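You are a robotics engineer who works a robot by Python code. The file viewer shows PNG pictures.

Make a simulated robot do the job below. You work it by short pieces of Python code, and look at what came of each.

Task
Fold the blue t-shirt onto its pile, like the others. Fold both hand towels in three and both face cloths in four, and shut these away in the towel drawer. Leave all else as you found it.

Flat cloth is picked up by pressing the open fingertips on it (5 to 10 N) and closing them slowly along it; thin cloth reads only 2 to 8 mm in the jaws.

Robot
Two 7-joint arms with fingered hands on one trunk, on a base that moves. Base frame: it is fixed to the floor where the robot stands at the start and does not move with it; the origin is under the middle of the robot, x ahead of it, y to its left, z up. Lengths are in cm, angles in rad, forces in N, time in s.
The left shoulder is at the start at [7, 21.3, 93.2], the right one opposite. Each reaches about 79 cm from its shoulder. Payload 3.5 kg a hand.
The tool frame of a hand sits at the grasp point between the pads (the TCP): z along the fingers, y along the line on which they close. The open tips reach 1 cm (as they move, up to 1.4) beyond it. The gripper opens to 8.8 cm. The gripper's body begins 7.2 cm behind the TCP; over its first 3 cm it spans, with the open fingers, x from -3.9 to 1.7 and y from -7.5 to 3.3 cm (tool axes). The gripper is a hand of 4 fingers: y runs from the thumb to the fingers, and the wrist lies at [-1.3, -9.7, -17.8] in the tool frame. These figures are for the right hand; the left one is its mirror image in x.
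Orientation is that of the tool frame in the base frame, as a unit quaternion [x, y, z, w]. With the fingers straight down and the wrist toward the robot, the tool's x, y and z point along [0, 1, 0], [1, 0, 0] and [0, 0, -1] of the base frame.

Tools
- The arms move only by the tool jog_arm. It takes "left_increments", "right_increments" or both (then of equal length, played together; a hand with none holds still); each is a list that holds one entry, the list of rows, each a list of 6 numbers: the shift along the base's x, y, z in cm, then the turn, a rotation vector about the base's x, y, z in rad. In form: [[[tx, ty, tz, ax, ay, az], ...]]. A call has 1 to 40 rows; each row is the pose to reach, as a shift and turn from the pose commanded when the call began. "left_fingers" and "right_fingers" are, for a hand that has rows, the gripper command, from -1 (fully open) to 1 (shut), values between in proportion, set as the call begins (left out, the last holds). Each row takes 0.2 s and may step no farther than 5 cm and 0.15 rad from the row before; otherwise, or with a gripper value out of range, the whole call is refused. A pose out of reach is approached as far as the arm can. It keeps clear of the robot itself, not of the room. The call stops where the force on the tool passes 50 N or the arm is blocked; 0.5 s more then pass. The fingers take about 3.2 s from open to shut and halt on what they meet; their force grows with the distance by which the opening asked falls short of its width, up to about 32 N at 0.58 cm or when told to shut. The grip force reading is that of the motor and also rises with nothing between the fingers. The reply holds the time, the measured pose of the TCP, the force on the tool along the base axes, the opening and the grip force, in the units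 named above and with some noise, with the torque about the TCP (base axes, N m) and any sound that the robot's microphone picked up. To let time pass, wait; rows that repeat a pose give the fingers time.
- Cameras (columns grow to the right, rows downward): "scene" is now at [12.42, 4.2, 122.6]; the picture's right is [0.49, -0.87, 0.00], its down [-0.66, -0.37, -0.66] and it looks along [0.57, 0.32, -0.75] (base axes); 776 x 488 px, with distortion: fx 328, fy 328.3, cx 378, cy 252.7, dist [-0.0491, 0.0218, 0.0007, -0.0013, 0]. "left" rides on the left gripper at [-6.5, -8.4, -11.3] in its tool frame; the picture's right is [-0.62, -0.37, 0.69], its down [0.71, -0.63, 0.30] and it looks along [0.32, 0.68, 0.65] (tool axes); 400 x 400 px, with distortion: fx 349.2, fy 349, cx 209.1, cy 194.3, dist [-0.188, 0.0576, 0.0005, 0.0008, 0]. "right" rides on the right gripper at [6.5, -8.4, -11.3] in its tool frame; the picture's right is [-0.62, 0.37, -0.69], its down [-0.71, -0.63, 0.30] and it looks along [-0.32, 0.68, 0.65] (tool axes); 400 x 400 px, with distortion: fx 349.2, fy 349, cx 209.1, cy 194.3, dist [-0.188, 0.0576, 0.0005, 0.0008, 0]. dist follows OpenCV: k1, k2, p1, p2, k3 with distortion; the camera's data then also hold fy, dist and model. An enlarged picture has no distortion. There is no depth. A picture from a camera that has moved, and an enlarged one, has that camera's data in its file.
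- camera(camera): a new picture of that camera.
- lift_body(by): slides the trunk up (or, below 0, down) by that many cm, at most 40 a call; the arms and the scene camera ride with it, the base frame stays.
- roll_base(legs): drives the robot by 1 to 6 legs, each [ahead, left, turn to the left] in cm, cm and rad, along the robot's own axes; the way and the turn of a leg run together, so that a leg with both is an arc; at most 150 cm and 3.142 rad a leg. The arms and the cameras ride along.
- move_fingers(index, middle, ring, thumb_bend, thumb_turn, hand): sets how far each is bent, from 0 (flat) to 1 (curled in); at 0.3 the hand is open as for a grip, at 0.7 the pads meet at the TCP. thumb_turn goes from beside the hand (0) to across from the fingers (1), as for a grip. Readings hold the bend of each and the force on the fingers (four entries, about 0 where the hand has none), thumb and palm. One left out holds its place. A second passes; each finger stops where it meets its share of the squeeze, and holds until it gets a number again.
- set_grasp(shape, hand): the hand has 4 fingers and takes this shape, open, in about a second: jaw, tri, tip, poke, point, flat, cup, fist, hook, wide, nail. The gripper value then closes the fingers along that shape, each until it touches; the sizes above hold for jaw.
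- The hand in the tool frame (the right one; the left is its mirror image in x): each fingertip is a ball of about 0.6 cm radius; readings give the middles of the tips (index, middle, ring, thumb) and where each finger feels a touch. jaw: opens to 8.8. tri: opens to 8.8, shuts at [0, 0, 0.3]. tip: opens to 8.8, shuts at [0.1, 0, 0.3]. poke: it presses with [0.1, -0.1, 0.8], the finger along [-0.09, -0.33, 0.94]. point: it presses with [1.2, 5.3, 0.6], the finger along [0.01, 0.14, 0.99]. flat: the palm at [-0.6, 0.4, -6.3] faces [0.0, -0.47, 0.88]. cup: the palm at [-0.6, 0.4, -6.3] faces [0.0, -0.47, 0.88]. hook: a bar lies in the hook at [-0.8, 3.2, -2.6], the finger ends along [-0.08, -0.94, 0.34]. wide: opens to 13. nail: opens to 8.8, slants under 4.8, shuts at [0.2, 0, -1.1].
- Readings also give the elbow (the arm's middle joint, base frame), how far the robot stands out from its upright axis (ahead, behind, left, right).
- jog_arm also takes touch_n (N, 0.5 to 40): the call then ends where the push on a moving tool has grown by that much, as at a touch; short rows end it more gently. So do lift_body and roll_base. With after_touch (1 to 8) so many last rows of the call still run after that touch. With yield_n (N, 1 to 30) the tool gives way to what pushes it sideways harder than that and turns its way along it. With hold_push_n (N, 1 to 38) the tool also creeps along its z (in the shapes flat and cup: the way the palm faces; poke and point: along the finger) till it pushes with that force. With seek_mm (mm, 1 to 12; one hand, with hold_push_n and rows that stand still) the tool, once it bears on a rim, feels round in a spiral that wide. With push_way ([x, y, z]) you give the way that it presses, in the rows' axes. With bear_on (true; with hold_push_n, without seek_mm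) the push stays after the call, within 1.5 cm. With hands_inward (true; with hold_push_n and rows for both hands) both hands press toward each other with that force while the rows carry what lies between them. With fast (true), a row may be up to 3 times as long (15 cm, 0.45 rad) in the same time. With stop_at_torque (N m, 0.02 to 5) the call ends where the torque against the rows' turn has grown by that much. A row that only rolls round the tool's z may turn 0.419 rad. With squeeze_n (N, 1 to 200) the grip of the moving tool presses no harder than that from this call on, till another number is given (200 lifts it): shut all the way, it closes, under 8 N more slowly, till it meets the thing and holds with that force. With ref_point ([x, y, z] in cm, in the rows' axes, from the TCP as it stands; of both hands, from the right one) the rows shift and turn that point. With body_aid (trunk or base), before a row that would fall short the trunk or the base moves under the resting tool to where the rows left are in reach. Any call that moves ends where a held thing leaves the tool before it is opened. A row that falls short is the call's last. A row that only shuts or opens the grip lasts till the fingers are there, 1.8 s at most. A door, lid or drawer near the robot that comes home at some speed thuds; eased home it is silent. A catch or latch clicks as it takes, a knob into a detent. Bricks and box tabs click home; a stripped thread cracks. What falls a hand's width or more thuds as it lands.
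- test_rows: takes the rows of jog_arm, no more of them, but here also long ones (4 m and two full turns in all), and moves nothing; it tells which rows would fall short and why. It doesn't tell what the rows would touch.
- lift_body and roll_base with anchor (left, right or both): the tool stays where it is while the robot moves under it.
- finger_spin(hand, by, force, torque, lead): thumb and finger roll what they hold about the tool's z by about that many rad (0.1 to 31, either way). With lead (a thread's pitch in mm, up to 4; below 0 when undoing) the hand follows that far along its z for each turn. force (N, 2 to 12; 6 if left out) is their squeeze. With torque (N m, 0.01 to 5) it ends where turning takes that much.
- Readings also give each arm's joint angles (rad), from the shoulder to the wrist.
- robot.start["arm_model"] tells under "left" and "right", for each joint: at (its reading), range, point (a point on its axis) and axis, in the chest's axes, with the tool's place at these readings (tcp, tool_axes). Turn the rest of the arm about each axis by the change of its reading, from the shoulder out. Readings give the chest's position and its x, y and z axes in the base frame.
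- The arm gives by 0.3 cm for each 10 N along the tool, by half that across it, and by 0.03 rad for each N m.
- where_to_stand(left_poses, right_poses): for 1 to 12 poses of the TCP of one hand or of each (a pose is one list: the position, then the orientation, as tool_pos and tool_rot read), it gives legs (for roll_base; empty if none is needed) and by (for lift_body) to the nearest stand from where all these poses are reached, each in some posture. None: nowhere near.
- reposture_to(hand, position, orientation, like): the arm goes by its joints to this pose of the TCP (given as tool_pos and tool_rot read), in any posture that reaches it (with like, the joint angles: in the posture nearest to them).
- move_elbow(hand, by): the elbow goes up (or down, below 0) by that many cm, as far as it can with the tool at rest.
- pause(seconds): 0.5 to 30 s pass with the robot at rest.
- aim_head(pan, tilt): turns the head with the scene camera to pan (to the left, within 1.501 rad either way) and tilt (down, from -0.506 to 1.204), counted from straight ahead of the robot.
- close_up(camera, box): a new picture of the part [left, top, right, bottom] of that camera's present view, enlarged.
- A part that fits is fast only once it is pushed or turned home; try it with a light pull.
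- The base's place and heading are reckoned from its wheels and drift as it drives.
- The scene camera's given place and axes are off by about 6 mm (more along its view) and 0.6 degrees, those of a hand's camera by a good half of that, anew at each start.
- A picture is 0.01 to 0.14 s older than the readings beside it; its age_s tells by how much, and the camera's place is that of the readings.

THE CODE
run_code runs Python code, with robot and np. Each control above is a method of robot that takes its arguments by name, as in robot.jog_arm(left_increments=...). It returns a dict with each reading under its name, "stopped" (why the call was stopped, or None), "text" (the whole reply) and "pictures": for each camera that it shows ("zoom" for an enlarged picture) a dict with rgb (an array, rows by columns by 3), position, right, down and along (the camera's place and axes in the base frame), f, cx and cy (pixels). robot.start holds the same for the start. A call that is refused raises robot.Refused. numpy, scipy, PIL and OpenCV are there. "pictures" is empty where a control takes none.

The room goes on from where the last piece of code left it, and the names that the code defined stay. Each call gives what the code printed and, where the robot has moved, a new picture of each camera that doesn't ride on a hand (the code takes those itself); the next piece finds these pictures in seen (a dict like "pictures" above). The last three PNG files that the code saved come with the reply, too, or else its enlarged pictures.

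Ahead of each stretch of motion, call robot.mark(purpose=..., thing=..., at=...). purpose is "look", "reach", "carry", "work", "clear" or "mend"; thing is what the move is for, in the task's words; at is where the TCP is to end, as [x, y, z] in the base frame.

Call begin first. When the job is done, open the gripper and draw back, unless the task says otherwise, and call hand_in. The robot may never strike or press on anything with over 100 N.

Request:
begin()

```text
The code runs in /workdir/runs/start0.
clock: 0.0
left_tool_pos: [29.66, 42.63, 88.17]
left_tool_rot: [0.708, 0.706, 0.004, 0.001]
left_force: [0.0, 0.0, 0.0]
left_wrist_torque: [0.0, 0.0, 0.0]
left_finger_gap: 8.77
left_grip_force: 0.0
left_shape: jaw
left_bend: [0.3, 0.3, 0.3, 0.3, 0.97]
left_finger forces: [0.1, 0.1, 0.0, 0.0, 0.1, 0.0]
left_fingertips: [[-0.48, 4.88, 0.2], [0.91, 5.01, 0.32], [2.31, 4.98, 0.05], [-0.01, -5.01, 0.08]]
left_joint angles: [2.724, -0.052, -1.595, 2.29, -1.262, -0.4, -0.742]
left_elbow: [18.9, 22.6, 120.3]
right_tool_pos: [50.48, 8.74, 88.47]
right_tool_rot: [0.705, 0.709, -0.004, -0.001]
right_force: [0.0, 0.0, 0.0]
right_wrist_torque: [0.0, 0.0, 0.0]
right_finger_gap: 8.77
right_grip_force: 0.2
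right_shape: jaw
right_bend: [0.3, 0.3, 0.3, 0.3, 0.97]
right_finger forces: [0.0, 0.1, 0.0, 0.0, 0.0, 0.0]
right_fingertips: [[0.55, 4.86, 0.15], [-0.9, 5.05, 0.32], [-2.26, 5.05, -0.01], [-0.03, -5.0, 0.07]]
right_joint angles: [2.55, -0.236, 0.997, 1.445, 0.951, -0.401, 0.136]
right_elbow: [24.0, -12.0, 115.6]
trunk travel left (down, up): [-49.5, 34.5]
robot x, y, heading: [0.11, 0.19, -0.005]
stands out: [57.0, 26.0, 49.0, 28.0]
chest position: [0.21, 0.14, 93.16]
chest axes: [[1.0, 0.0, -0.0023], [0.0, 1.0, -0.0015], [0.0023, 0.0015, 1.0]]
head pan, tilt: [0.511, 0.852]
at 0 s; pictures: scene
```

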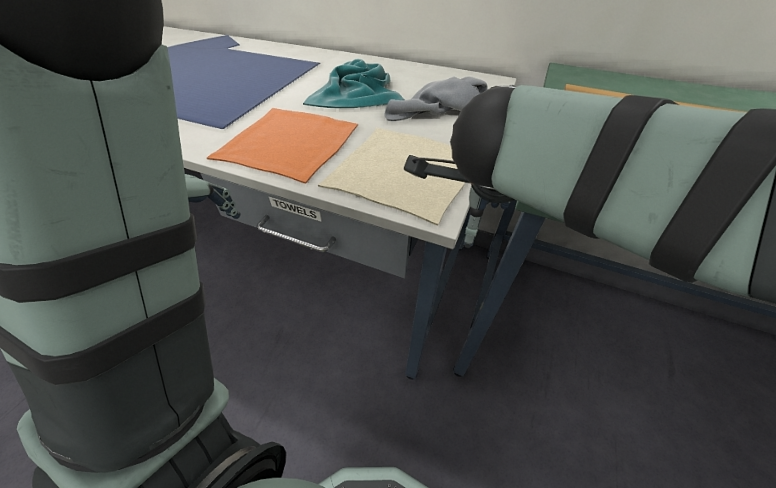

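```python
import json
print(robot.start.keys())
for k,v in robot.start.items():
    if k not in ('pictures','text'):
        print(k, v)
p=robot.start['pictures']['scene']
print({k:v for k,v in p.items() if k!='rgb'})
print([m for m in dir(robot) if not m.startswith('_')])
from PIL import Image
r=robot.camera(camera='left'); Image.fromarray(r['pictures']['left']['rgb']).save('l.png')
print({k:v for k,v in r['pictures']['left'].items() if k!='rgb'})
r=robot.camera(camera='right'); Image.fromarray(r['pictures']['right']['rgb']).save('r.png')
```

```text
dict_keys(['stopped', 'text', 'clock', 'left_tool_pos', 'left_tool_rot', 'left_force', 'left_wrist_torque', 'left_finger_gap', 'left_grip_force', 'left_shape', 'left_bend', 'left_finger forces', 'left_fingertips', 'left_joint angles', 'left_elbow', 'right_tool_pos', 'right_tool_rot', 'right_force', 'right_wrist_torque', 'right_finger_gap', 'right_grip_force', 'right_shape', 'right_bend', 'right_finger forces', 'right_fingertips', 'right_joint angles', 'right_elbow', 'trunk travel left (down, up)', 'robot x, y, heading', 'stands out', 'chest position', 'chest axes', 'head pan, tilt', 'pictures', 'arm_model'])
stopped None
clock 0.0
left_tool_pos [29.66, 42.63, 88.17]
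left_tool_rot [0.708, 0.706, 0.004, 0.001]
left_force [0.0, 0.0, 0.0]
left_wrist_torque [0.0, 0.0, 0.0]
left_finger_gap 8.77
left_grip_force 0.0
left_shape jaw
left_bend [0.3, 0.3, 0.3, 0.3, 0.97]
left_finger forces [0.1, 0.1, 0.0, 0.0, 0.1, 0.0]
left_fingertips [[-0.48, 4.88, 0.2], [0.91, 5.01, 0.32], [2.31, 4.98, 0.05], [-0.01, -5.01, 0.08]]
left_joint angles [2.724, -0.052, -1.595, 2.29, -1.262, -0.4, -0.742]
left_elbow [18.9, 22.6, 120.3]
right_tool_pos [50.48, 8.74, 88.47]
right_tool_rot [0.705, 0.709, -0.004, -0.001]
right_force [0.0, 0.0, 0.0]
right_wrist_torque [0.0, 0.0, 0.0]
right_finger_gap 8.77
right_grip_force 0.2
right_shape jaw
right_bend [0.3, 0.3, 0.3, 0.3, 0.97]
right_finger forces [0.0, 0.1, 0.0, 0.0, 0.0, 0.0]
right_fingertips [[0.55, 4.86, 0.15], [-0.9, 5.05, 0.32], [-2.26, 5.05, -0.01], [-0.03, -5.0, 0.07]]
right_joint angles [2.55, -0.236, 0.997, 1.445, 0.951, -0.401, 0.136]
right_elbow [24.0, -12.0, 115.6]
trunk travel left (down, up) [-49.5, 34.5]
robot x, y, heading [0.11, 0.19, -0.005]
stands out [57.0, 26.0, 49.0, 28.0]
chest position [0.21, 0.14, 93.16]
chest axes [[1.0, 0.0, -0.0023], [0.0, 1.0, -0.0015], [0.0023, 0.0015, 1.0]]
head pan, tilt [0.511, 0.852]
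arm_model {'left': {'at': [2.72411, -0.05306, -1.59506, 2.29005, -1.26117, -0.39951, -0.74211], 'range': [[-1.15192, 2.96706], [-0.40143, 2.56563], [-2.56563, 2.56563], [0.03491, 2.51327], [-1.46608, 1.46608], [-2.00713, 2.00713], [-3.00197, 3.00197]], 'point': [[6.79, 14.4, 0.05], [6.79, 21.15, 0.06], [10.35, 20.66, 8.15], [18.67, 22.43, 27.2], [13.65, 41.65, 16.96], [19.37, 43.55, 12.96], [22.73, 43.57, 8.61]], 'axis': [[0.0, -1.0, -0.0015], [-0.915, -0.0006, 0.4034], [-0.4028, 0.0544, -0.9137], [-0.9153, -0.0249, 0.4021], [0.3025, 0.6167, 0.7267], [0.5322, -0.7418, 0.408], [-0.6109, -0.0028, 0.7917]], 'slides': [False, False, False, False, False, False, False], 'tcp': [29.25, 42.37, -4.72], 'tool_axes': [[0.004, 1.0, 0.0066], [0.9999, -0.0041, 0.0113], [0.0114, 0.0065, -0.9999]]}, 'right': {'at': [2.5494, -0.23562, 0.99623, 1.44566, 0.95155, -0.4016, 0.13614], 'range': [[-1.15192, 2.96706], [-0.40143, 2.56563], [-2.56563, 2.56563], [0.03491, 2.51327], [-1.46608, 1.46608], [-2.00713, 2.00713], [-3.00197, 3.00197]], 'point': [[6.79, -14.68, 0.01], [6.79, -21.43, 0.0], [11.58, -19.38, 7.16], [23.74, -12.21, 22.51], [34.2, 6.76, 17.04], [40.43, 7.18, 13.39], [43.73, 7.19, 9.0]], 'axis': [[0.0, -1.0, -0.0015], [0.831, 0.0009, -0.5562], [0.5409, 0.2323, 0.8084], [-0.7682, 0.5279, 0.3623], [-0.4939, -0.1285, -0.86], [0.1141, -0.99, 0.0824], [0.6003, 0.0026, -0.7997]], 'slides': [False, False, False, False, False, False, False], 'tcp': [50.08, 8.47, -4.41], 'tool_axes': [[-0.0056, 1.0, -0.0009], [1.0, 0.0056, -0.0019], [-0.0018, -0.0009, -1.0]]}}
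{'position': array([ 12.42,   4.2 , 122.6 ]), 'right': array([ 4.900e-01, -8.717e-01,  2.000e-04]), 'down': array([-0.6571, -0.3695, -0.657 ]), 'along': array([ 0.5728,  0.3218, -0.7539]), 'f': 328.0, 'cx': 378.0, 'cy': 252.7, 'fy': 328.3, 'dist': array([-0.0491,  0.0218,  0.0007, -0.0013,  0.    ]), 'model': 'radial', 'age_s': 0.104}
['Refused', 'start']
{'position': array([21.15, 36.11, 99.37]), 'right': array([-0.3656, -0.6158, -0.6979]), 'down': array([-0.625 ,  0.7181, -0.3061]), 'along': array([ 0.6898,  0.3243, -0.6474]), 'f': 349.2, 'cx': 209.1, 'cy': 194.3, 'fy': 349.0, 'dist': array([-0.188 ,  0.0576,  0.0005,  0.0008,  0.    ]), 'model': 'radial', 'age_s': 0.101}
at 0 s; pictures: l.png, r.png
```

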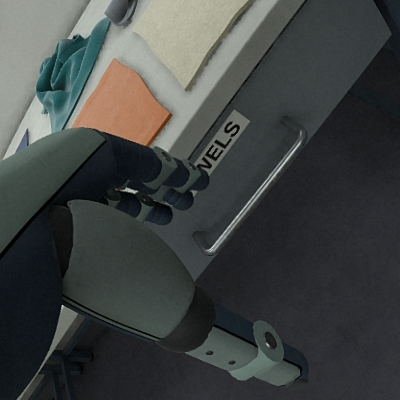

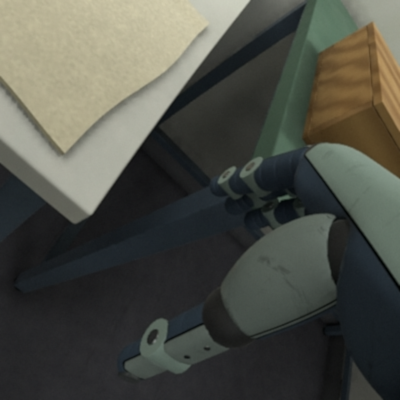

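```python
import cv2
from scipy.spatial.transform import Rotation as R
def save(p,name,scale=1):
    im=Image.fromarray(p['rgb'])
    if scale!=1: im=im.resize((int(im.width*scale),int(im.height*scale)),Image.LANCZOS)
    im.save(name)
def Kd(p):
    K=np.array([[p['f'],0,p['cx']],[0,p.get('fy',p['f']),p['cy']],[0,0,1.]])
    d=np.array(p.get('dist',np.zeros(5)),float) if p.get('dist') is not None else np.zeros(5)
    return K,d
def Rc(p): return np.stack([p['right'],p['down'],p['along']],1)
def ray(p,u,v):
    K,d=Kd(p)
    x=cv2.undistortPointsIter(np.array([[[u,v]]],float),K,d,None,None,(3,50,1e-9))[0,0]
    w=Rc(p)@np.array([x[0],x[1],1.]); return w/np.linalg.norm(w)
def hit(p,u,v,z):
    w=ray(p,u,v); o=np.array(p['position']); return o+w*(z-o[2])/w[2]
def proj(p,X):
    K,d=Kd(p); X=np.atleast_2d(np.array(X,float))
    c=(X-np.array(p['position']))@Rc(p)
    uv,_=cv2.projectPoints(c.reshape(-1,1,3),np.zeros(3),np.zeros(3),K,d)
    return uv.reshape(-1,2)
def tri(obs):
    A=np.zeros((3,3));b=np.zeros(3)
    for p,u,v in obs:
        w=ray(p,u,v);M=np.eye(3)-np.outer(w,w);A+=M;b+=M@np.array(p['position'])
    X=np.linalg.solve(A,b)
    return X,[float(np.linalg.norm(np.cross(X-np.array(p['position']),ray(p,u,v)))) for p,u,v in obs]
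def cam(c='scene'): return robot.camera(camera=c)['pictures'][c]
S0=cam('scene'); L0=cam('left'); R0=cam('right')
save(S0,'s0.png',2); save(L0,'l0.png',2); save(R0,'r0.png',2)
```

```text
at 0 s; pictures: s0.png, l0.png, r0.png
```

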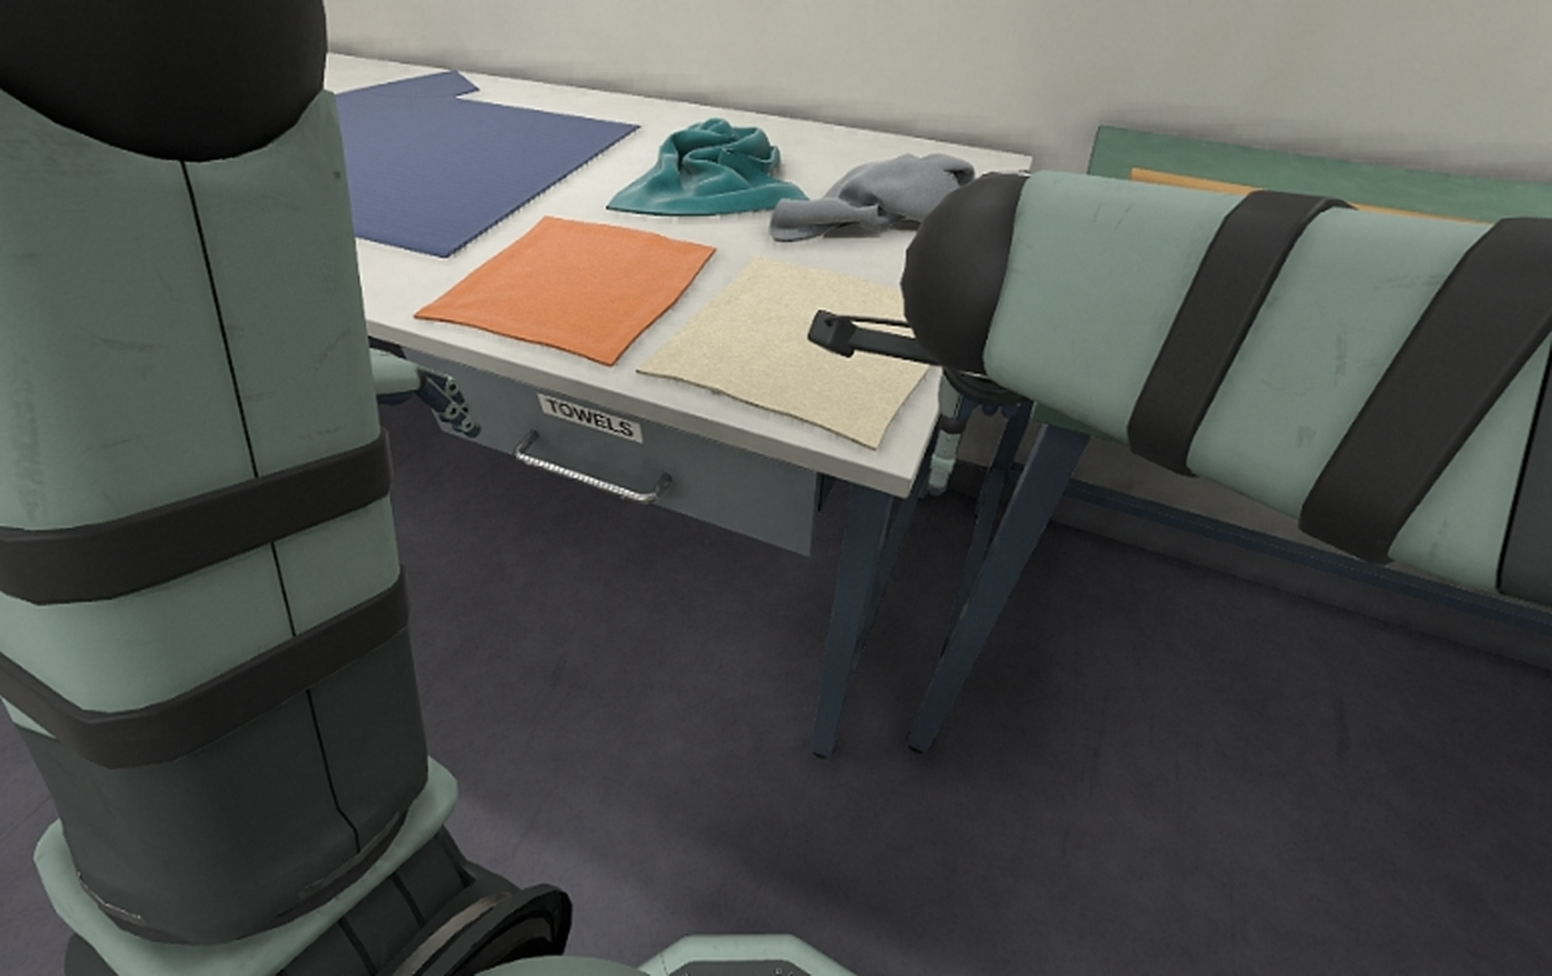

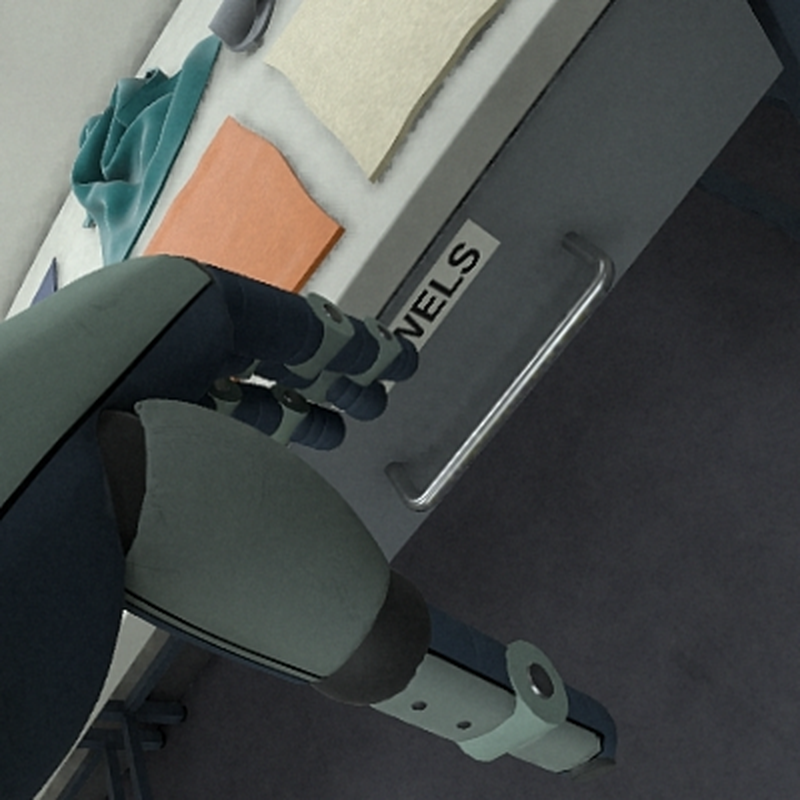

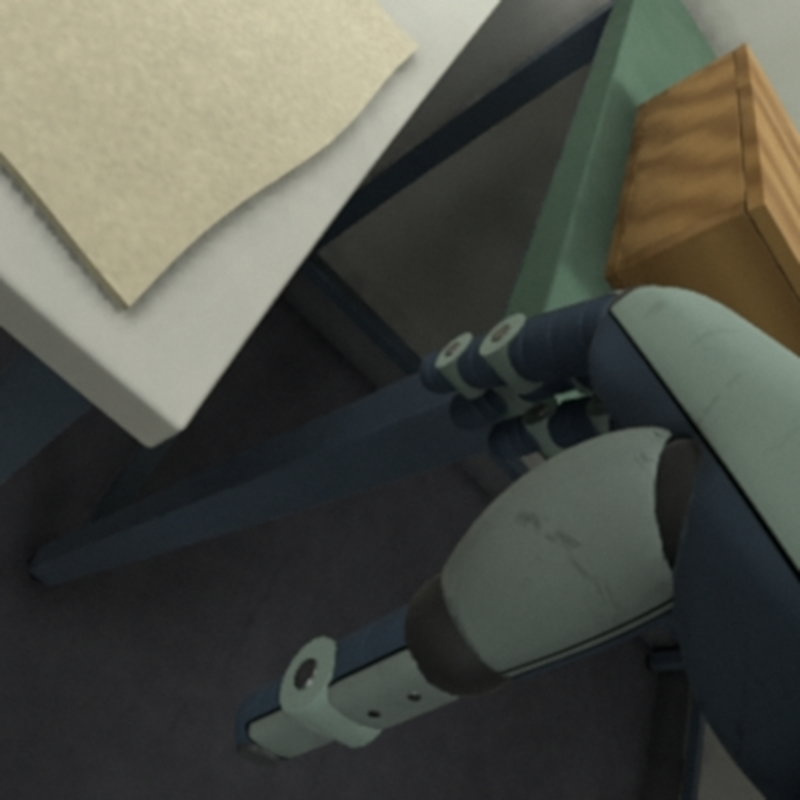

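```python
def T2(*o): 
    X,e=tri([(p,u/2,v/2) for p,u,v in o]); return np.round(X,1),np.round(e,2)
print('cream near right',T2((S0,877,447),(R0,128,305)))
print('cream near left',T2((S0,637,371),(L0,371,180)))
print('cream far left',T2((S0,757,258),(L0,267,63)))
print('orange near right',T2((S0,612,364),(L0,343,231)))
print('orange far right',T2((S0,716,248),(L0,231,117)))
print('table corner',T2((S0,912,484),(R0,182,428)))
print('handle R root',T2((S0,667,480),(L0,571,240)))
print('handle L root',T2((S0,533,436),(L0,393,472)))
print('handle R bend',T2((S0,650,498),(L0,607,272)))
print('handle L bend',T2((S0,519,455),(L0,420,505)))
print('drawer BR',T2((S0,809,556),(L0,782,68)))
print('label TR',T2((S0,641,424),(L0,470,219)))
```

```text
cream near right (array([53.3, 15.5, 82.9]), array([0.38, 0.38]))
cream near left (array([53.9, 41.5, 81.1]), array([0.02, 0.02]))
cream far left (array([80.5, 42.3, 80.9]), array([0.03, 0.03]))
orange near right (array([53.8, 44.7, 80.7]), array([0.13, 0.13]))
orange far right (array([79.2, 47.5, 81.3]), array([0.13, 0.13]))
table corner (array([53.5, 11.7, 80. ]), array([0.31, 0.31]))
handle R root (array([51.3, 37.4, 69.5]), array([0.06, 0.06]))
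handle L root (array([49.6, 55.7, 69.3]), array([0.16, 0.16]))
handle R bend (array([48. , 37.4, 69.3]), array([0.2, 0.2]))
handle L bend (array([46.8, 55.5, 68.6]), array([0.08, 0.08]))
drawer BR (array([53.4, 20.5, 63.6]), array([0.21, 0.21]))
label TR (array([51.4, 39.9, 76.4]), array([0.11, 0.11]))
at 0 s; pictures: none, as the robot has not moved
```

```python
robot.mark(purpose='look',thing='the table and the t-shirt piles',at=[29.7,42.6,88.2])
r=robot.aim_head(pan=1.35,tilt=0.6)
S1=cam('scene'); save(S1,'s1.png',2)
print(r['text']); print(S1['position'])
```

```text
clock: 1.6
left_tool_pos: [29.67, 42.67, 88.18]
left_tool_rot: [0.708, 0.706, 0.002, 0.001]
left_force: [-0.1, 0.1, 0.0]
left_wrist_torque: [-0.01, -0.02, 0.0]
left_finger_gap: 8.77
left_grip_force: 0.0
left_shape: jaw
left_bend: [0.3, 0.3, 0.3, 0.3, 0.97]
left_finger forces: [0.0, 0.0, 0.1, 0.0, 0.1, 0.1]
left_fingertips: [[-0.48, 4.88, 0.2], [0.91, 5.01, 0.32], [2.31, 4.98, 0.05], [-0.01, -5.01, 0.08]]
left_joint angles: [2.724, -0.052, -1.593, 2.286, -1.262, -0.401, -0.74]
left_elbow: [18.89, 22.7, 120.29]
right_tool_pos: [50.49, 8.78, 88.5]
right_tool_rot: [0.705, 0.709, -0.004, -0.001]
right_force: [-0.1, 0.1, -0.1]
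right_wrist_torque: [-0.01, -0.02, 0.0]
right_finger_gap: 8.77
right_grip_force: 0.1
right_shape: jaw
right_bend: [0.3, 0.3, 0.3, 0.3, 0.97]
right_finger forces: [0.1, 0.0, 0.0, 0.0, 0.1, 0.0]
right_fingertips: [[0.55, 4.86, 0.15], [-0.9, 5.05, 0.32], [-2.26, 5.05, -0.01], [-0.03, -5.0, 0.07]]
right_joint angles: [2.55, -0.237, 0.995, 1.442, 0.953, -0.405, 0.134]
right_elbow: [24.0, -12.0, 115.6]
trunk travel left (down, up): [-49.5, 34.5]
robot x, y, heading: [0.11, 0.19, -0.005]
stands out: [57.0, 26.0, 49.0, 28.0]
chest position: [0.21, 0.15, 93.16]
chest axes: [[1.0, 0.0, -0.0022], [0.0, 1.0, -0.0016], [0.0022, 0.0016, 1.0]]
head pan, tilt: [1.351, 0.6]
[  7.32   9.29 124.81]
at 2 s; pictures: scene, s1.png
```

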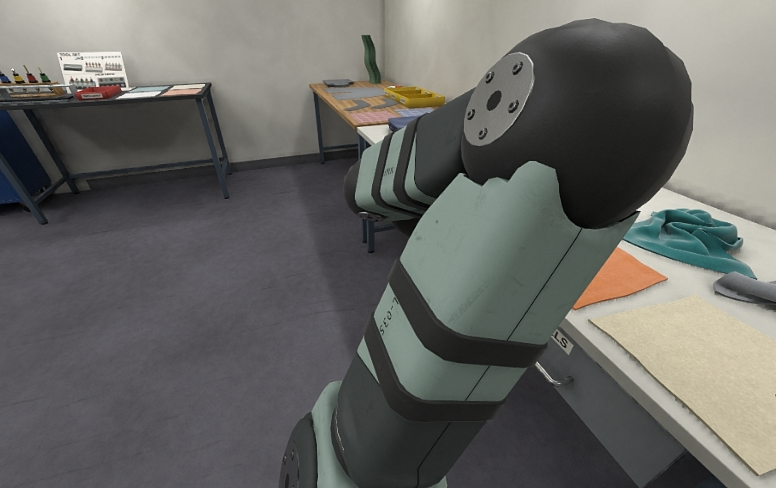

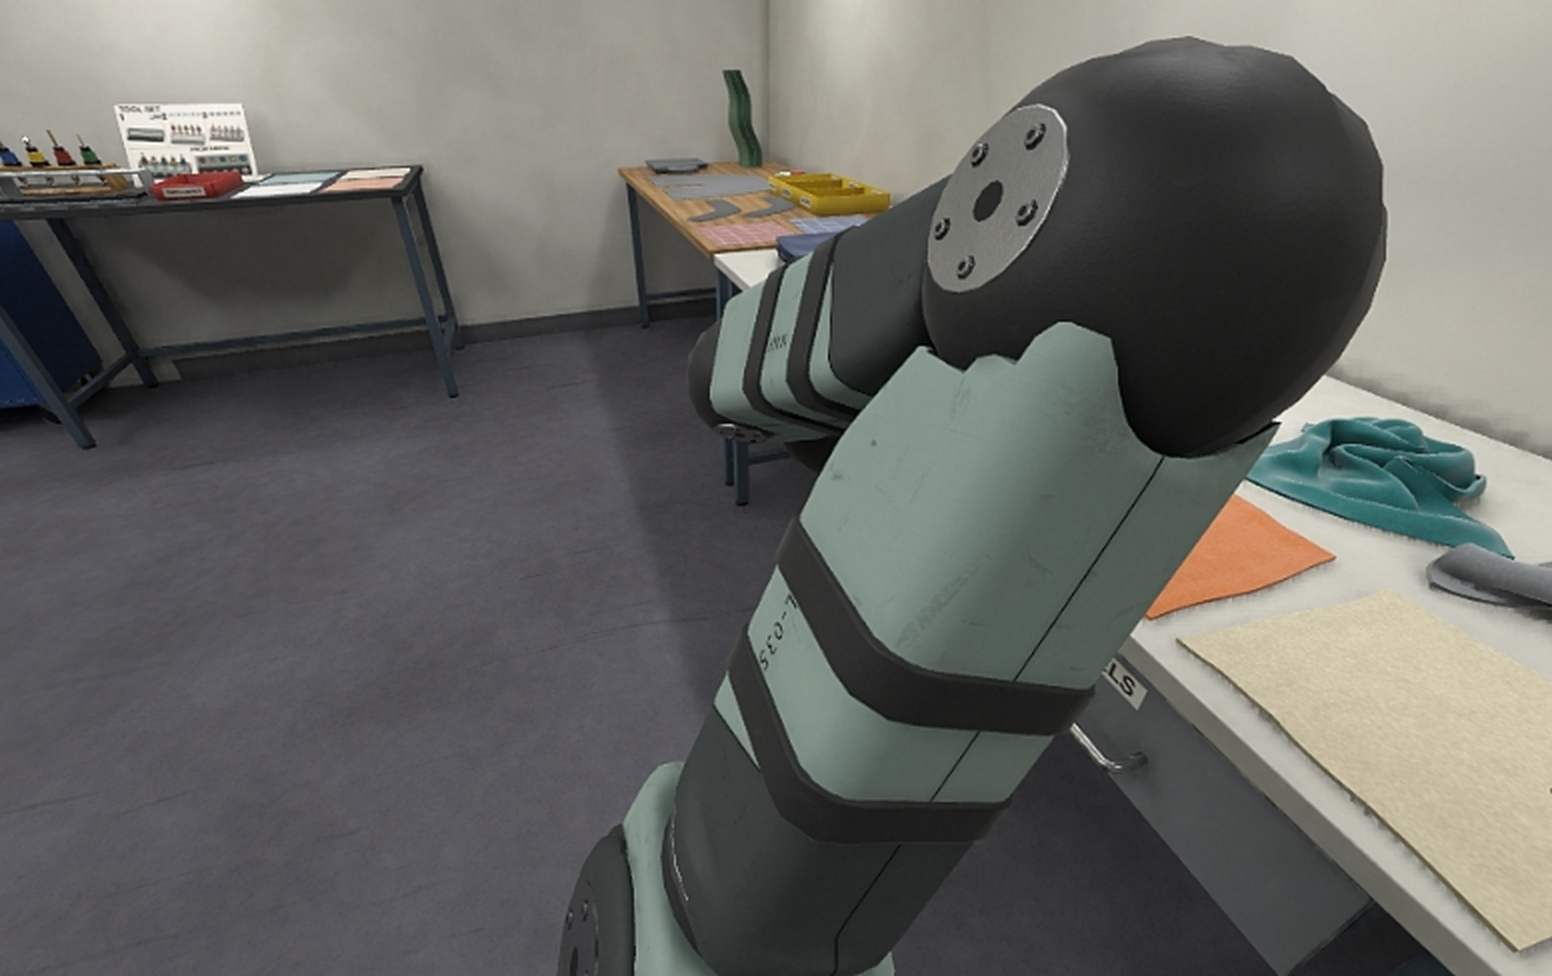

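```python
def H2(p,u,v,z=81): return np.round(hit(p,u/2,v/2,z),1)
for n,(u,v) in dict(tab_nr=(912,484),tab_fr=(1032,156),tab_far_l=(330,54),tab_near=(372,322),sh_hem_near=(446,256),sh_hem_far=(640,126),sh_armpit=(457,96),sh_sl1=(480,91),sh_sl2=(457,70),
   or_nl=(415,316),or_nr=(612,364),or_fr=(716,248),or_fl=(544,216),cr_nl=(637,371),cr_nr=(877,447),cr_fl=(757,258),teal_l=(607,208),teal_r=(808,200),grey=(772,238)).items(): print(n,H2(S0,u,v))
print(H2(S1,714,255),H2(S1,779,255),H2(S1,1330,378), hit(S1,741/2,505/2,0), hit(S0,822/2,757/2,0))
def topview(p,x0,x1,y0,y1,z=81,s=8,grid=10):
    # image: up = +x, right = -y
    xs=np.arange(x1,x0,-1/s); ys=np.arange(y1,y0,-1/s)
    X,Y=np.meshgrid(xs,ys,indexing='ij')
    P=np.stack([X,Y,np.full_like(X,z)],-1).reshape(-1,3)
    c=(P-np.array(p['position']))@Rc(p)
    K,d=Kd(p)
    x=c[:,0]/c[:,2];y=c[:,1]/c[:,2];r2=x*x+y*y
    k=1+d[0]*r2+d[1]*r2*r2
    xd=x*k+2*d[2]*x*y+d[3]*(r2+2*x*x); yd=y*k+d[2]*(r2+2*y*y)+2*d[3]*x*y
    u=(K[0,0]*xd+K[0,2]);v=(K[1,1]*yd+K[1,2])
    bad=(c[:,2]<=0)|(r2>3); u[bad]=-10;v[bad]=-10
    im=cv2.remap(p['rgb'],u.reshape(X.shape).astype('f4'),v.reshape(X.shape).astype('f4'),cv2.INTER_CUBIC)
    im=np.ascontiguousarray(im)
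    if grid:
        ov=im.copy()
        for gx in np.arange(np.ceil(x0/grid)*grid,x1,grid):
            r_=int(round((x1-gx)*s)); cv2.line(ov,(0,r_),(im.shape[1],r_),(255,0,0),1)
        for gy in np.arange(np.ceil(y0/grid)*grid,y1,grid):
            c_=int(round((y1-gy)*s)); cv2.line(ov,(c_,0),(c_,im.shape[0]),(255,0,0),1)
        im=cv2.addWeighted(ov,0.3,im,0.7,0)
        for gx in np.arange(np.ceil(x0/grid)*grid,x1,grid):
            cv2.putText(im,'%g'%gx,(2,int((x1-gx)*s)-2),0,0.45,(255,255,0),1,cv2.LINE_AA)
        for gy in np.arange(np.ceil(y0/grid)*grid,y1,grid):
            cv2.putText(im,'%g'%gy,(int((y1-gy)*s)+2,12),0,0.45,(255,255,0),1,cv2.LINE_AA)
    return im
Image.fromarray(topview(S0,40,135,0,170,s=7)).save('top.png')
```

```text
tab_nr [52.8 11.3 81. ]
tab_fr [132.1  19.7  81. ]
tab_far_l [114.5 171.2  81. ]
tab_near [46.8 73.5 81. ]
sh_hem_near [61.6 77.5 81. ]
sh_hem_far [110.9  82.8  81. ]
sh_armpit [107.3 123.8  81. ]
sh_sl1 [111.6 122.   81. ]
sh_sl2 [119.3 136.5  81. ]
or_nl [50.  70.1 81. ]
or_nr [53.7 44.6 81. ]
or_fr [80.  48.1 81. ]
or_fl [76.2 73.9 81. ]
cr_nl [54.  41.6 81. ]
cr_nr [55.6 15.8 81. ]
cr_fl [80.3 42.2 81. ]
teal_l [82.4 67.7 81. ]
teal_r [98.6 44.  81. ]
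grey [85.9 43.  81. ]
[ 36.3 190.4  81. ] [ 53.4 186.5  81. ] [125.3  87.4  81. ] [ 4.19979522e+01  1.87978555e+02 -1.42108547e-14] [57.33733694 15.24599014  0.        ]
at 2 s; pictures: top.png
```

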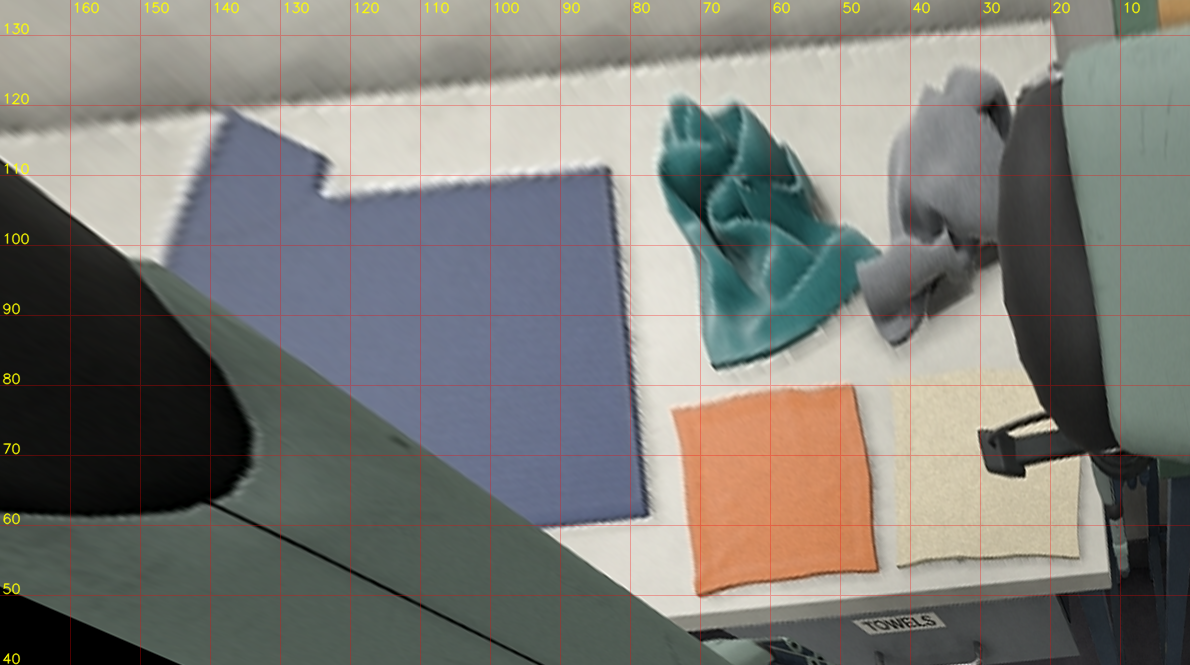

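```python
ST={}
def upd(r):
    ST.update({k:v for k,v in r.items() if k not in('pictures',)}); return r
upd(r)
def brief(r,h=('left','right')):
    print('t',r['clock'],'stopped:',r['stopped'],'base',r.get('robot x, y, heading'),'chest',r.get('chest position'))
    for s in h:
        print(' ',s,'pos',r[s+'_tool_pos'],'rot',r[s+'_tool_rot'],'F',r[s+'_force'],'gap',r[s+'_finger_gap'],'grip',r[s+'_grip_force'],'ff',r[s+'_finger forces'],'\n     q',r[s+'_joint angles'],'elb',r[s+'_elbow'])
    known=set(k for k in r.keys())
    for line in r['text'].split('\n'):
        if line.split(':')[0] not in robot.start: print('  >>',line)
def lin(d,n): return [list(np.array(d,float)*(i+1)/n) for i in range(n)]
t=robot.test_rows(left_increments=[lin([3,-6,-15,0,0,0],6)],right_increments=[lin([-18,-45,-15,0,0,0],12)][:1] if False else [lin([-18,-45,-15,0,0,0],6)])
print(t['text'])
```

```text
left hand would fall short: row 5, 6 (row 5: joint 4, 5 at its end (1 is at the shoulder); short by 1.4 cm and 0.0 rad; the last pose is in reach with the trunk moved by 5.0 cm; with body_aid the robot looks for a place from which the rows are in reach)
right hand would fall short: row 4, 5, 6 (row 4: joint 4 at its end (1 is at the shoulder); short by 3.8 cm and 0.0 rad; the last pose is in reach with the trunk moved by 5.0 cm; with body_aid the robot looks for a place from which the rows are in reach)
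left fingertips at the last pose, as now bent (base frame): [[37.5, 36.0, 73.1], [37.6, 37.4, 73.0], [37.6, 38.8, 73.3], [27.6, 36.6, 73.1]]
right fingertips at the last pose, as now bent (base frame): [[37.3, -35.8, 73.3], [37.4, -37.2, 73.2], [37.4, -38.6, 73.5], [27.4, -36.4, 73.5]]
at 2 s; pictures: scene
```

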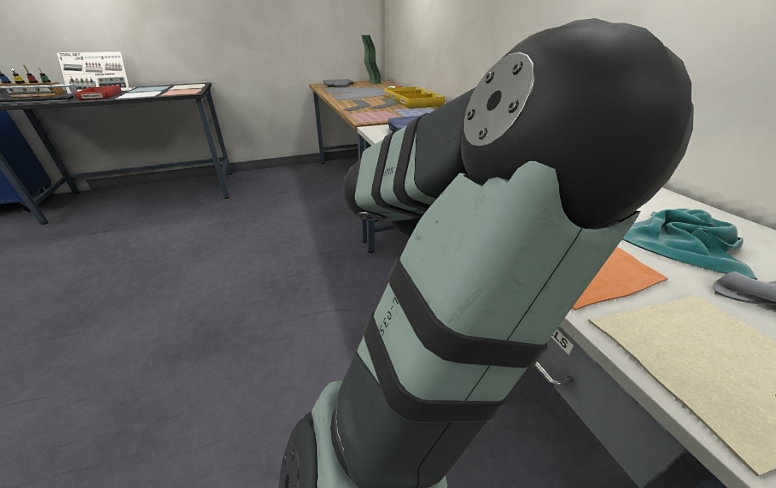

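```python
AM=robot.start['arm_model']
from scipy.optimize import least_squares
def fk(h,q,pts=False):
    m=AM[h]; Rm=np.eye(3); t=np.zeros(3); P=[]
    for i in range(7):
        a=np.array(m['axis'][i]);a=a/np.linalg.norm(a);p=np.array(m['point'][i])
        P.append(Rm@p+t)
        Ri=R.from_rotvec(a*(q[i]-m['at'][i])).as_matrix()
        t=Rm@(p-Ri@p)+t; Rm=Rm@Ri
    pos=Rm@np.array(m['tcp'])+t; rot=Rm@np.array(m['tool_axes']).T
    return (pos,rot,np.array(P)) if pts else (pos,rot)
def ik(h,pos,rot,q0,w=0.02,margin=0.05):
    rg=np.array(AM[h]['range']); lo=rg[:,0]+margin; hi=rg[:,1]-margin
    q0=np.clip(q0,lo+1e-4,hi-1e-4)
    def f(q):
        p,Rr=fk(h,q)
        return np.r_[p-pos,20*R.from_matrix(Rr@rot.T).as_rotvec(),w*(q-q0)]
    s=least_squares(f,q0,bounds=(lo,hi))
    return s.x,np.linalg.norm(s.fun[:6])
DOWN=np.array([[0,1,0],[1,0,0],[0,0,-1.]]).T
def ori(yaw=0,pitch=0,roll=0):
    # yaw about z; pitch>0: fingers lean forward (along tool y) ; roll about tool y direction
    return R.from_euler('z',yaw).as_matrix()@R.from_euler('y',-pitch).as_matrix()@R.from_euler('x',roll).as_matrix()@DOWN
for h in('left','right'):
    q=np.array(ST[h+'_joint angles']); p,Rr,P=fk(h,q,True); print(p+np.array(ST['chest position']),P.round(1))
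qL=np.array(ST['left_joint angles']);qR=np.array(ST['right_joint angles'])
for zc in (-20,-30,-37):
  for x in (30,40,50,60,65,70):
    out=[]
    for y in (0,20,40):
        q,e=ik('left',np.array([x,y,zc]),ori(),qL); _,_,P=fk('left',q,True)
        out.append('%4.1f elb%s'%(e,P[3].round(0)))
    print(zc,x,out)
```

```text
[29.51249269 42.53854482 88.46908794] [[ 6.8 14.4  0. ]
 [ 6.8 21.2  0.1]
 [10.4 20.7  8.2]
 [18.7 22.5 27.2]
 [13.7 41.7 17. ]
 [19.4 43.6 13. ]
 [22.8 43.6  8.6]]
[50.32438656  8.59189113 88.81049644] [[  6.8 -14.7   0. ]
 [  6.8 -21.4  -0. ]
 [ 11.6 -19.4   7.2]
 [ 23.7 -12.2  22.5]
 [ 34.2   6.8  17.1]
 [ 40.5   7.2  13.5]
 [ 43.8   7.2   9.1]]
-20 30 [' 0.5 elb[29. 12. 18.]', ' 8.3 elb[21. 12. 24.]', ' 0.3 elb[29. 30. 18.]']
-20 40 [' 0.0 elb[20.  9. 24.]', ' 1.1 elb[22. 12. 24.]', ' 0.0 elb[30. 25. 18.]']
-20 50 [' 0.0 elb[25. 10. 21.]', ' 0.0 elb[26. 12. 21.]', ' 0.0 elb[32. 23. 16.]']
-20 60 [' 0.0 elb[29. 10. 16.]', ' 0.0 elb[30. 12. 16.]', ' 0.0 elb[33. 26. 13.]']
-20 65 [' 0.0 elb[32. 10. 12.]', ' 0.0 elb[32. 13. 12.]', ' 0.0 elb[34. 28. 10.]']
-20 70 [' 0.0 elb[34. 10.  6.]', ' 0.0 elb[34. 16.  9.]', ' 0.0 elb[34. 32.  5.]']
-30 30 [' 0.8 elb[32.  9.  9.]', ' 6.1 elb[33. 12. 11.]', ' 0.0 elb[27. 38. 13.]']
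-30 40 [' 0.0 elb[30.  9. 14.]', ' 0.0 elb[30. 12. 15.]', ' 0.0 elb[33. 29. 11.]']
-30 50 [' 0.0 elb[31. 10. 14.]', ' 0.0 elb[31. 12. 14.]', ' 0.0 elb[34. 26. 10.]']
-30 60 [' 0.0 elb[33. 10.  9.]', ' 0.0 elb[33. 12. 10.]', ' 0.0 elb[35. 27.  7.]']
-30 65 [' 0.0 elb[34. 10.  5.]', ' 0.0 elb[35. 13.  6.]', ' 0.0 elb[35. 29.  4.]']
-30 70 [' 0.2 elb[34. 10. -3.]', ' 0.0 elb[36. 17.  3.]', ' 0.0 elb[34. 32. -3.]']
-37 30 [' 0.0 elb[ 35.  19. -10.]', ' 1.3 elb[35. 13. -2.]', ' 0.0 elb[29. 40.  5.]']
-37 40 [' 0.0 elb[33.  9.  7.]', ' 0.0 elb[34. 12.  8.]', ' 0.0 elb[34. 31.  5.]']
-37 50 [' 0.0 elb[33. 10.  7.]', ' 0.0 elb[34. 12.  8.]', ' 0.0 elb[35. 28.  5.]']
-37 60 [' 0.0 elb[34. 10.  3.]', ' 0.0 elb[35. 12.  4.]', ' 0.0 elb[36. 28.  1.]']
-37 65 [' 0.0 elb[34. 10. -1.]', ' 0.0 elb[36. 15.  1.]', ' 0.0 elb[35. 30. -2.]']
-37 70 [' 1.0 elb[ 33.  12. -11.]', ' 0.0 elb[36. 18. -3.]', ' 0.9 elb[ 33.  31. -10.]']
at 2 s; pictures: none, as the robot has not moved
```

```python
robot.mark(purpose='reach',thing='blue t-shirt',at=[38,165,97])
r=upd(robot.lift_body(by=27)); 
n=14
dl=np.array([10,2,-18,0,0,0.]); dr=np.array([-11,-53,-18,0,0,0.])
def ease(n): 
    s=np.arange(1,n+1)/n; return 0.5*s+0.5*(s*s*(3-2*s))
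rowsL=[list(dl*s) for s in ease(n+2)]; rowsR=[list(dr*s) for s in ease(n+2)]
t=robot.test_rows(left_increments=[rowsL],right_increments=[rowsR]); print(t['text'])
```

```text
every row is in reach
left fingertips at the last pose, as now bent (base frame): [[44.5, 44.0, 97.1], [44.6, 45.4, 97.0], [44.6, 46.8, 97.3], [34.6, 44.6, 97.1]]
right fingertips at the last pose, as now bent (base frame): [[44.3, -43.8, 97.3], [44.4, -45.2, 97.2], [44.4, -46.6, 97.5], [34.4, -44.4, 97.5]]
at 5 s; pictures: scene
```

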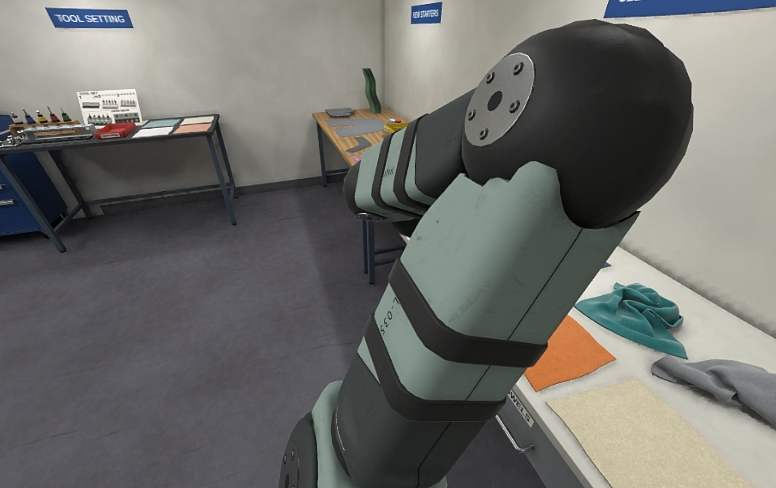

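```python
r=upd(robot.jog_arm(left_increments=[rowsL],right_increments=[rowsR])); brief(r); print(r['stands out'])
r=upd(robot.aim_head(pan=0.0,tilt=0.85))
S2=cam('scene')
r=upd(robot.roll_base(legs=[[-4,122,0],[0,0,0.097]] if False else [[1.9,122,0.097]])); brief(r); print(r['stands out'])
S3=cam('scene'); save(S2,'s2.png',1.5); save(S3,'s3.png',2)
```

```text
t 9.7 stopped: None base [0.11, 0.19, -0.005] chest [0.22, -0.05, 120.22]
  left pos [39.57, 44.56, 97.27] rot [0.708, 0.706, 0.005, 0.0] F [-0.3, 0.1, 0.0] gap 8.77 grip 0.1 ff [0.0, 0.0, 0.1, 0.0, 0.1, 0.0] 
     q [2.264, 0.253, -1.07, 2.077, -1.096, 0.208, -0.709] elb [29.38, 31.09, 136.99]
  right pos [39.38, -44.28, 97.55] rot [0.704, 0.71, -0.004, -0.002] F [-0.1, 0.0, 0.2] gap 8.77 grip 0.1 ff [0.0, 0.0, 0.0, 0.0, 0.1, 0.0] 
     q [2.527, 1.862, 0.904, 2.066, 1.292, 0.248, -1.382] elb [4.79, -50.22, 114.11]
  >> left joints allow a turn about the tool's z of: [3.316, -1.222]
  >> right joints allow a turn about the tool's z of: [4.538, -3.316]
[46.0, 26.0, 52.0, 57.0]
t 18.0 stopped: None base [-3.92, 122.46, 0.108] chest [-3.77, 122.57, 120.23]
  left pos [30.6, 171.09, 97.32] rot [0.67, 0.742, 0.005, -0.001] F [-0.4, 0.0, 0.0] gap 8.77 grip 0.0 ff [0.0, 0.0, 0.1, 0.0, 0.1, 0.1] 
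     q [2.265, 0.253, -1.07, 2.079, -1.096, 0.208, -0.709] elb [21.9, 156.8, 136.99]
  right pos [39.87, 82.71, 97.54] rot [0.665, 0.747, -0.005, -0.002] F [0.0, 0.1, 0.1] gap 8.77 grip 0.1 ff [0.0, 0.0, 0.0, 0.0, 0.0, 0.0] 
     q [2.527, 1.862, 0.906, 2.065, 1.292, 0.246, -1.382] elb [6.1, 73.3, 114.1]
[46.0, 26.0, 52.0, 57.0]
at 18 s; pictures: scene, s2.png, s3.png
```

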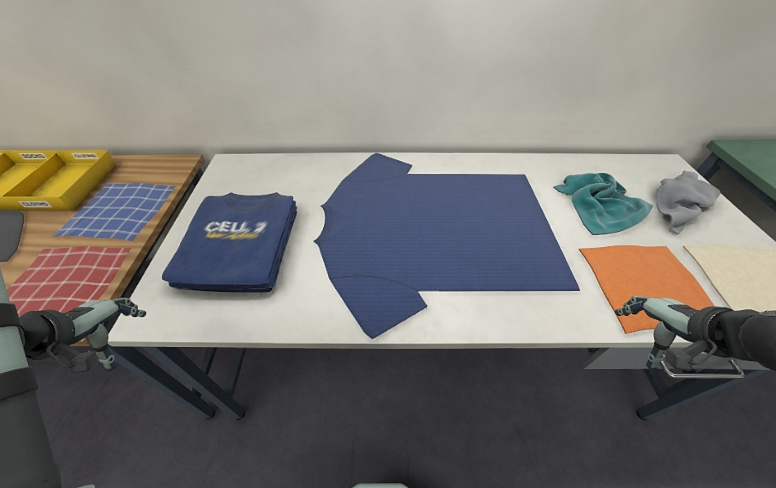

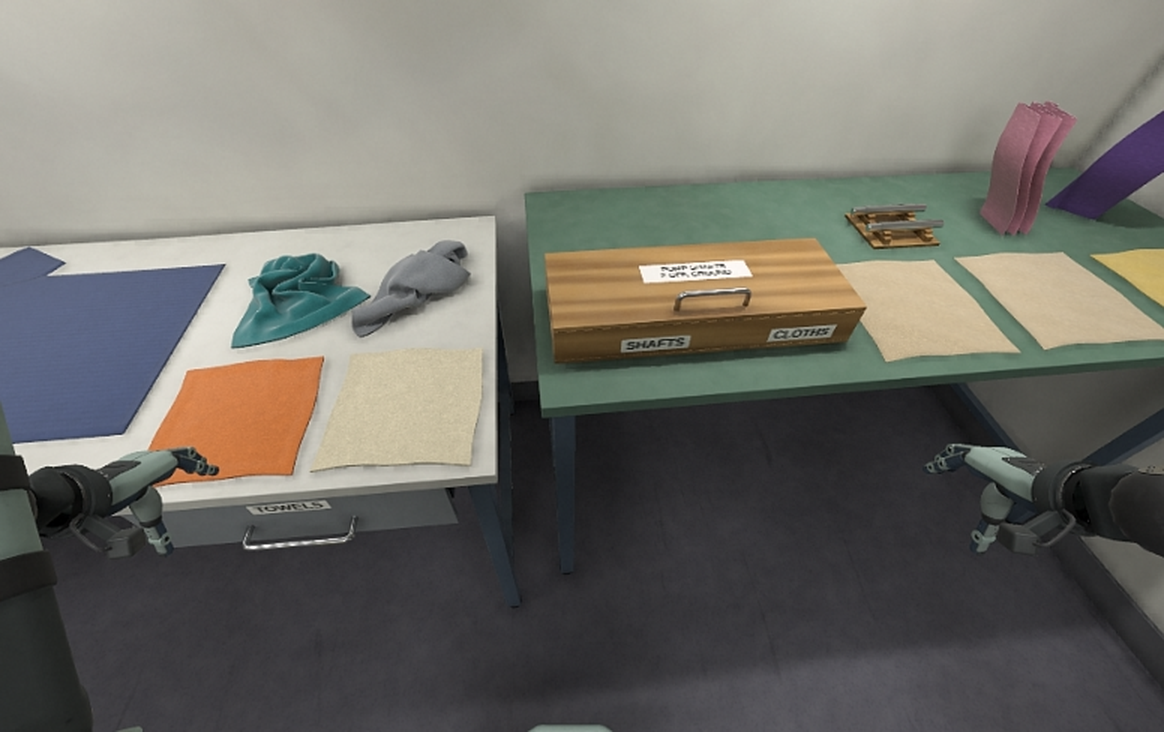

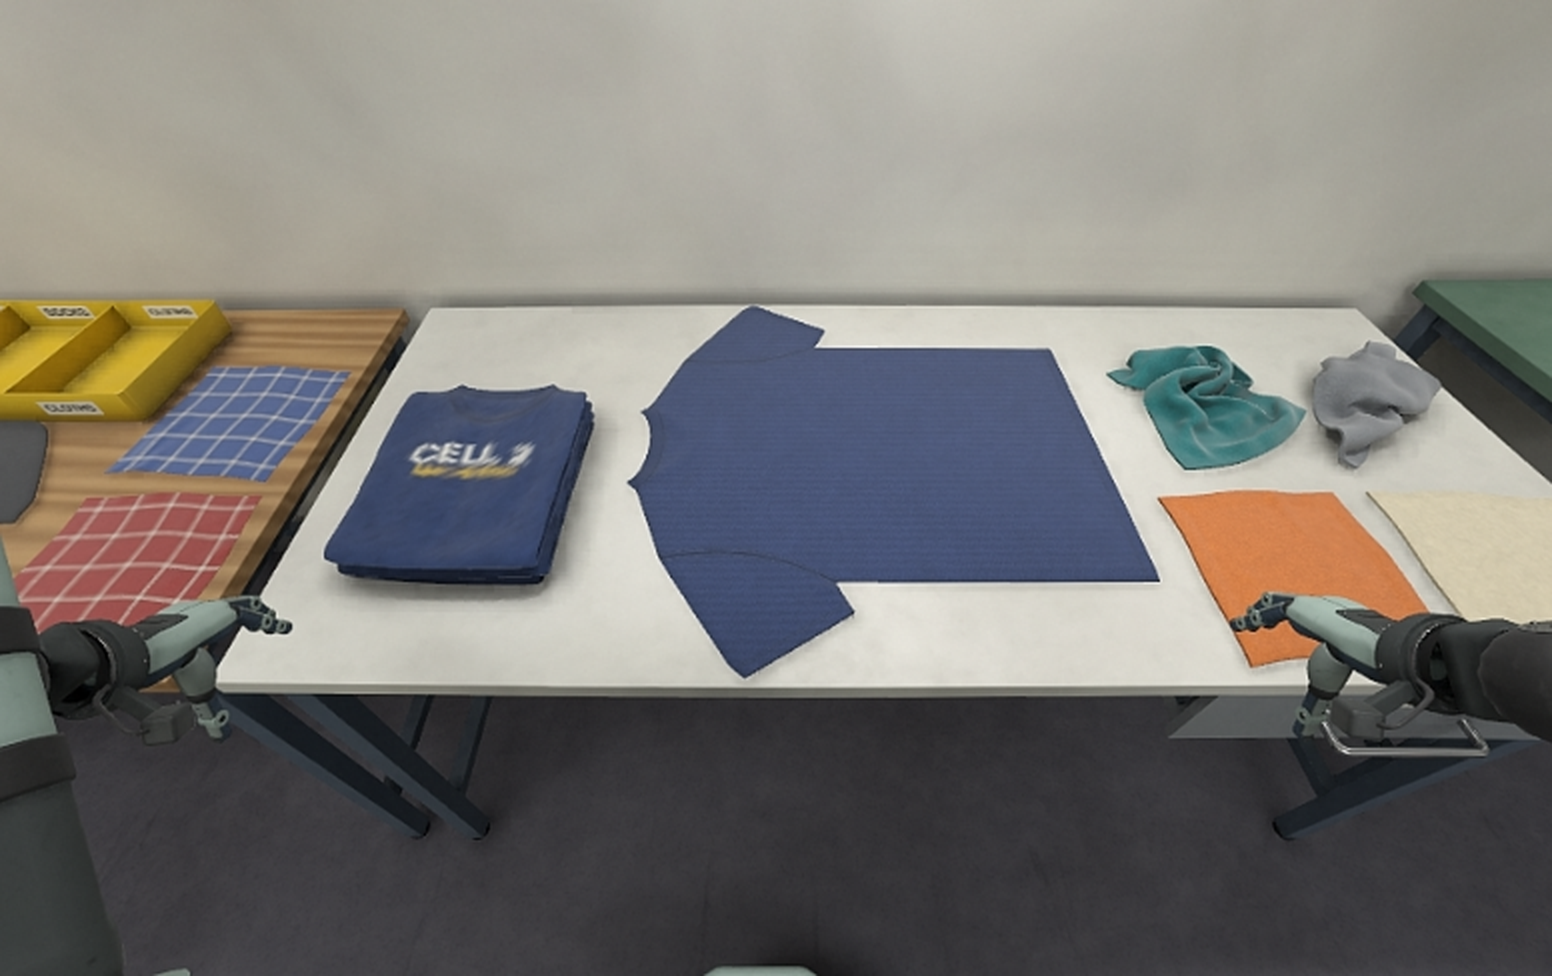

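```python
def zoom(box,c='scene',name=None):
    z=robot.close_up(camera=c,box=box)['pictures']['zoom']
    if name: save(z,name)
    return z
Z1=zoom([150,180,310,305],name='z1.png')
Z2=zoom([155,250,290,305],name='z2.png')
Z3=zoom([300,140,450,345],name='z3.png')
print(Z1['rgb'].shape,{k:v for k,v in Z1.items() if k!='rgb'})
```

```text
(487, 776, 3) {'position': array([  9.44, 123.93, 149.68]), 'right': array([ 0.107 , -0.9943, -0.0015]), 'down': array([-0.7483, -0.0795, -0.6586]), 'along': array([ 0.6547,  0.0715, -0.7525]), 'f': 1257.3, 'cx': 963.4, 'cy': 284.0, 'age_s': 0.092}
at 18 s; pictures: z1.png, z2.png, z3.png
```

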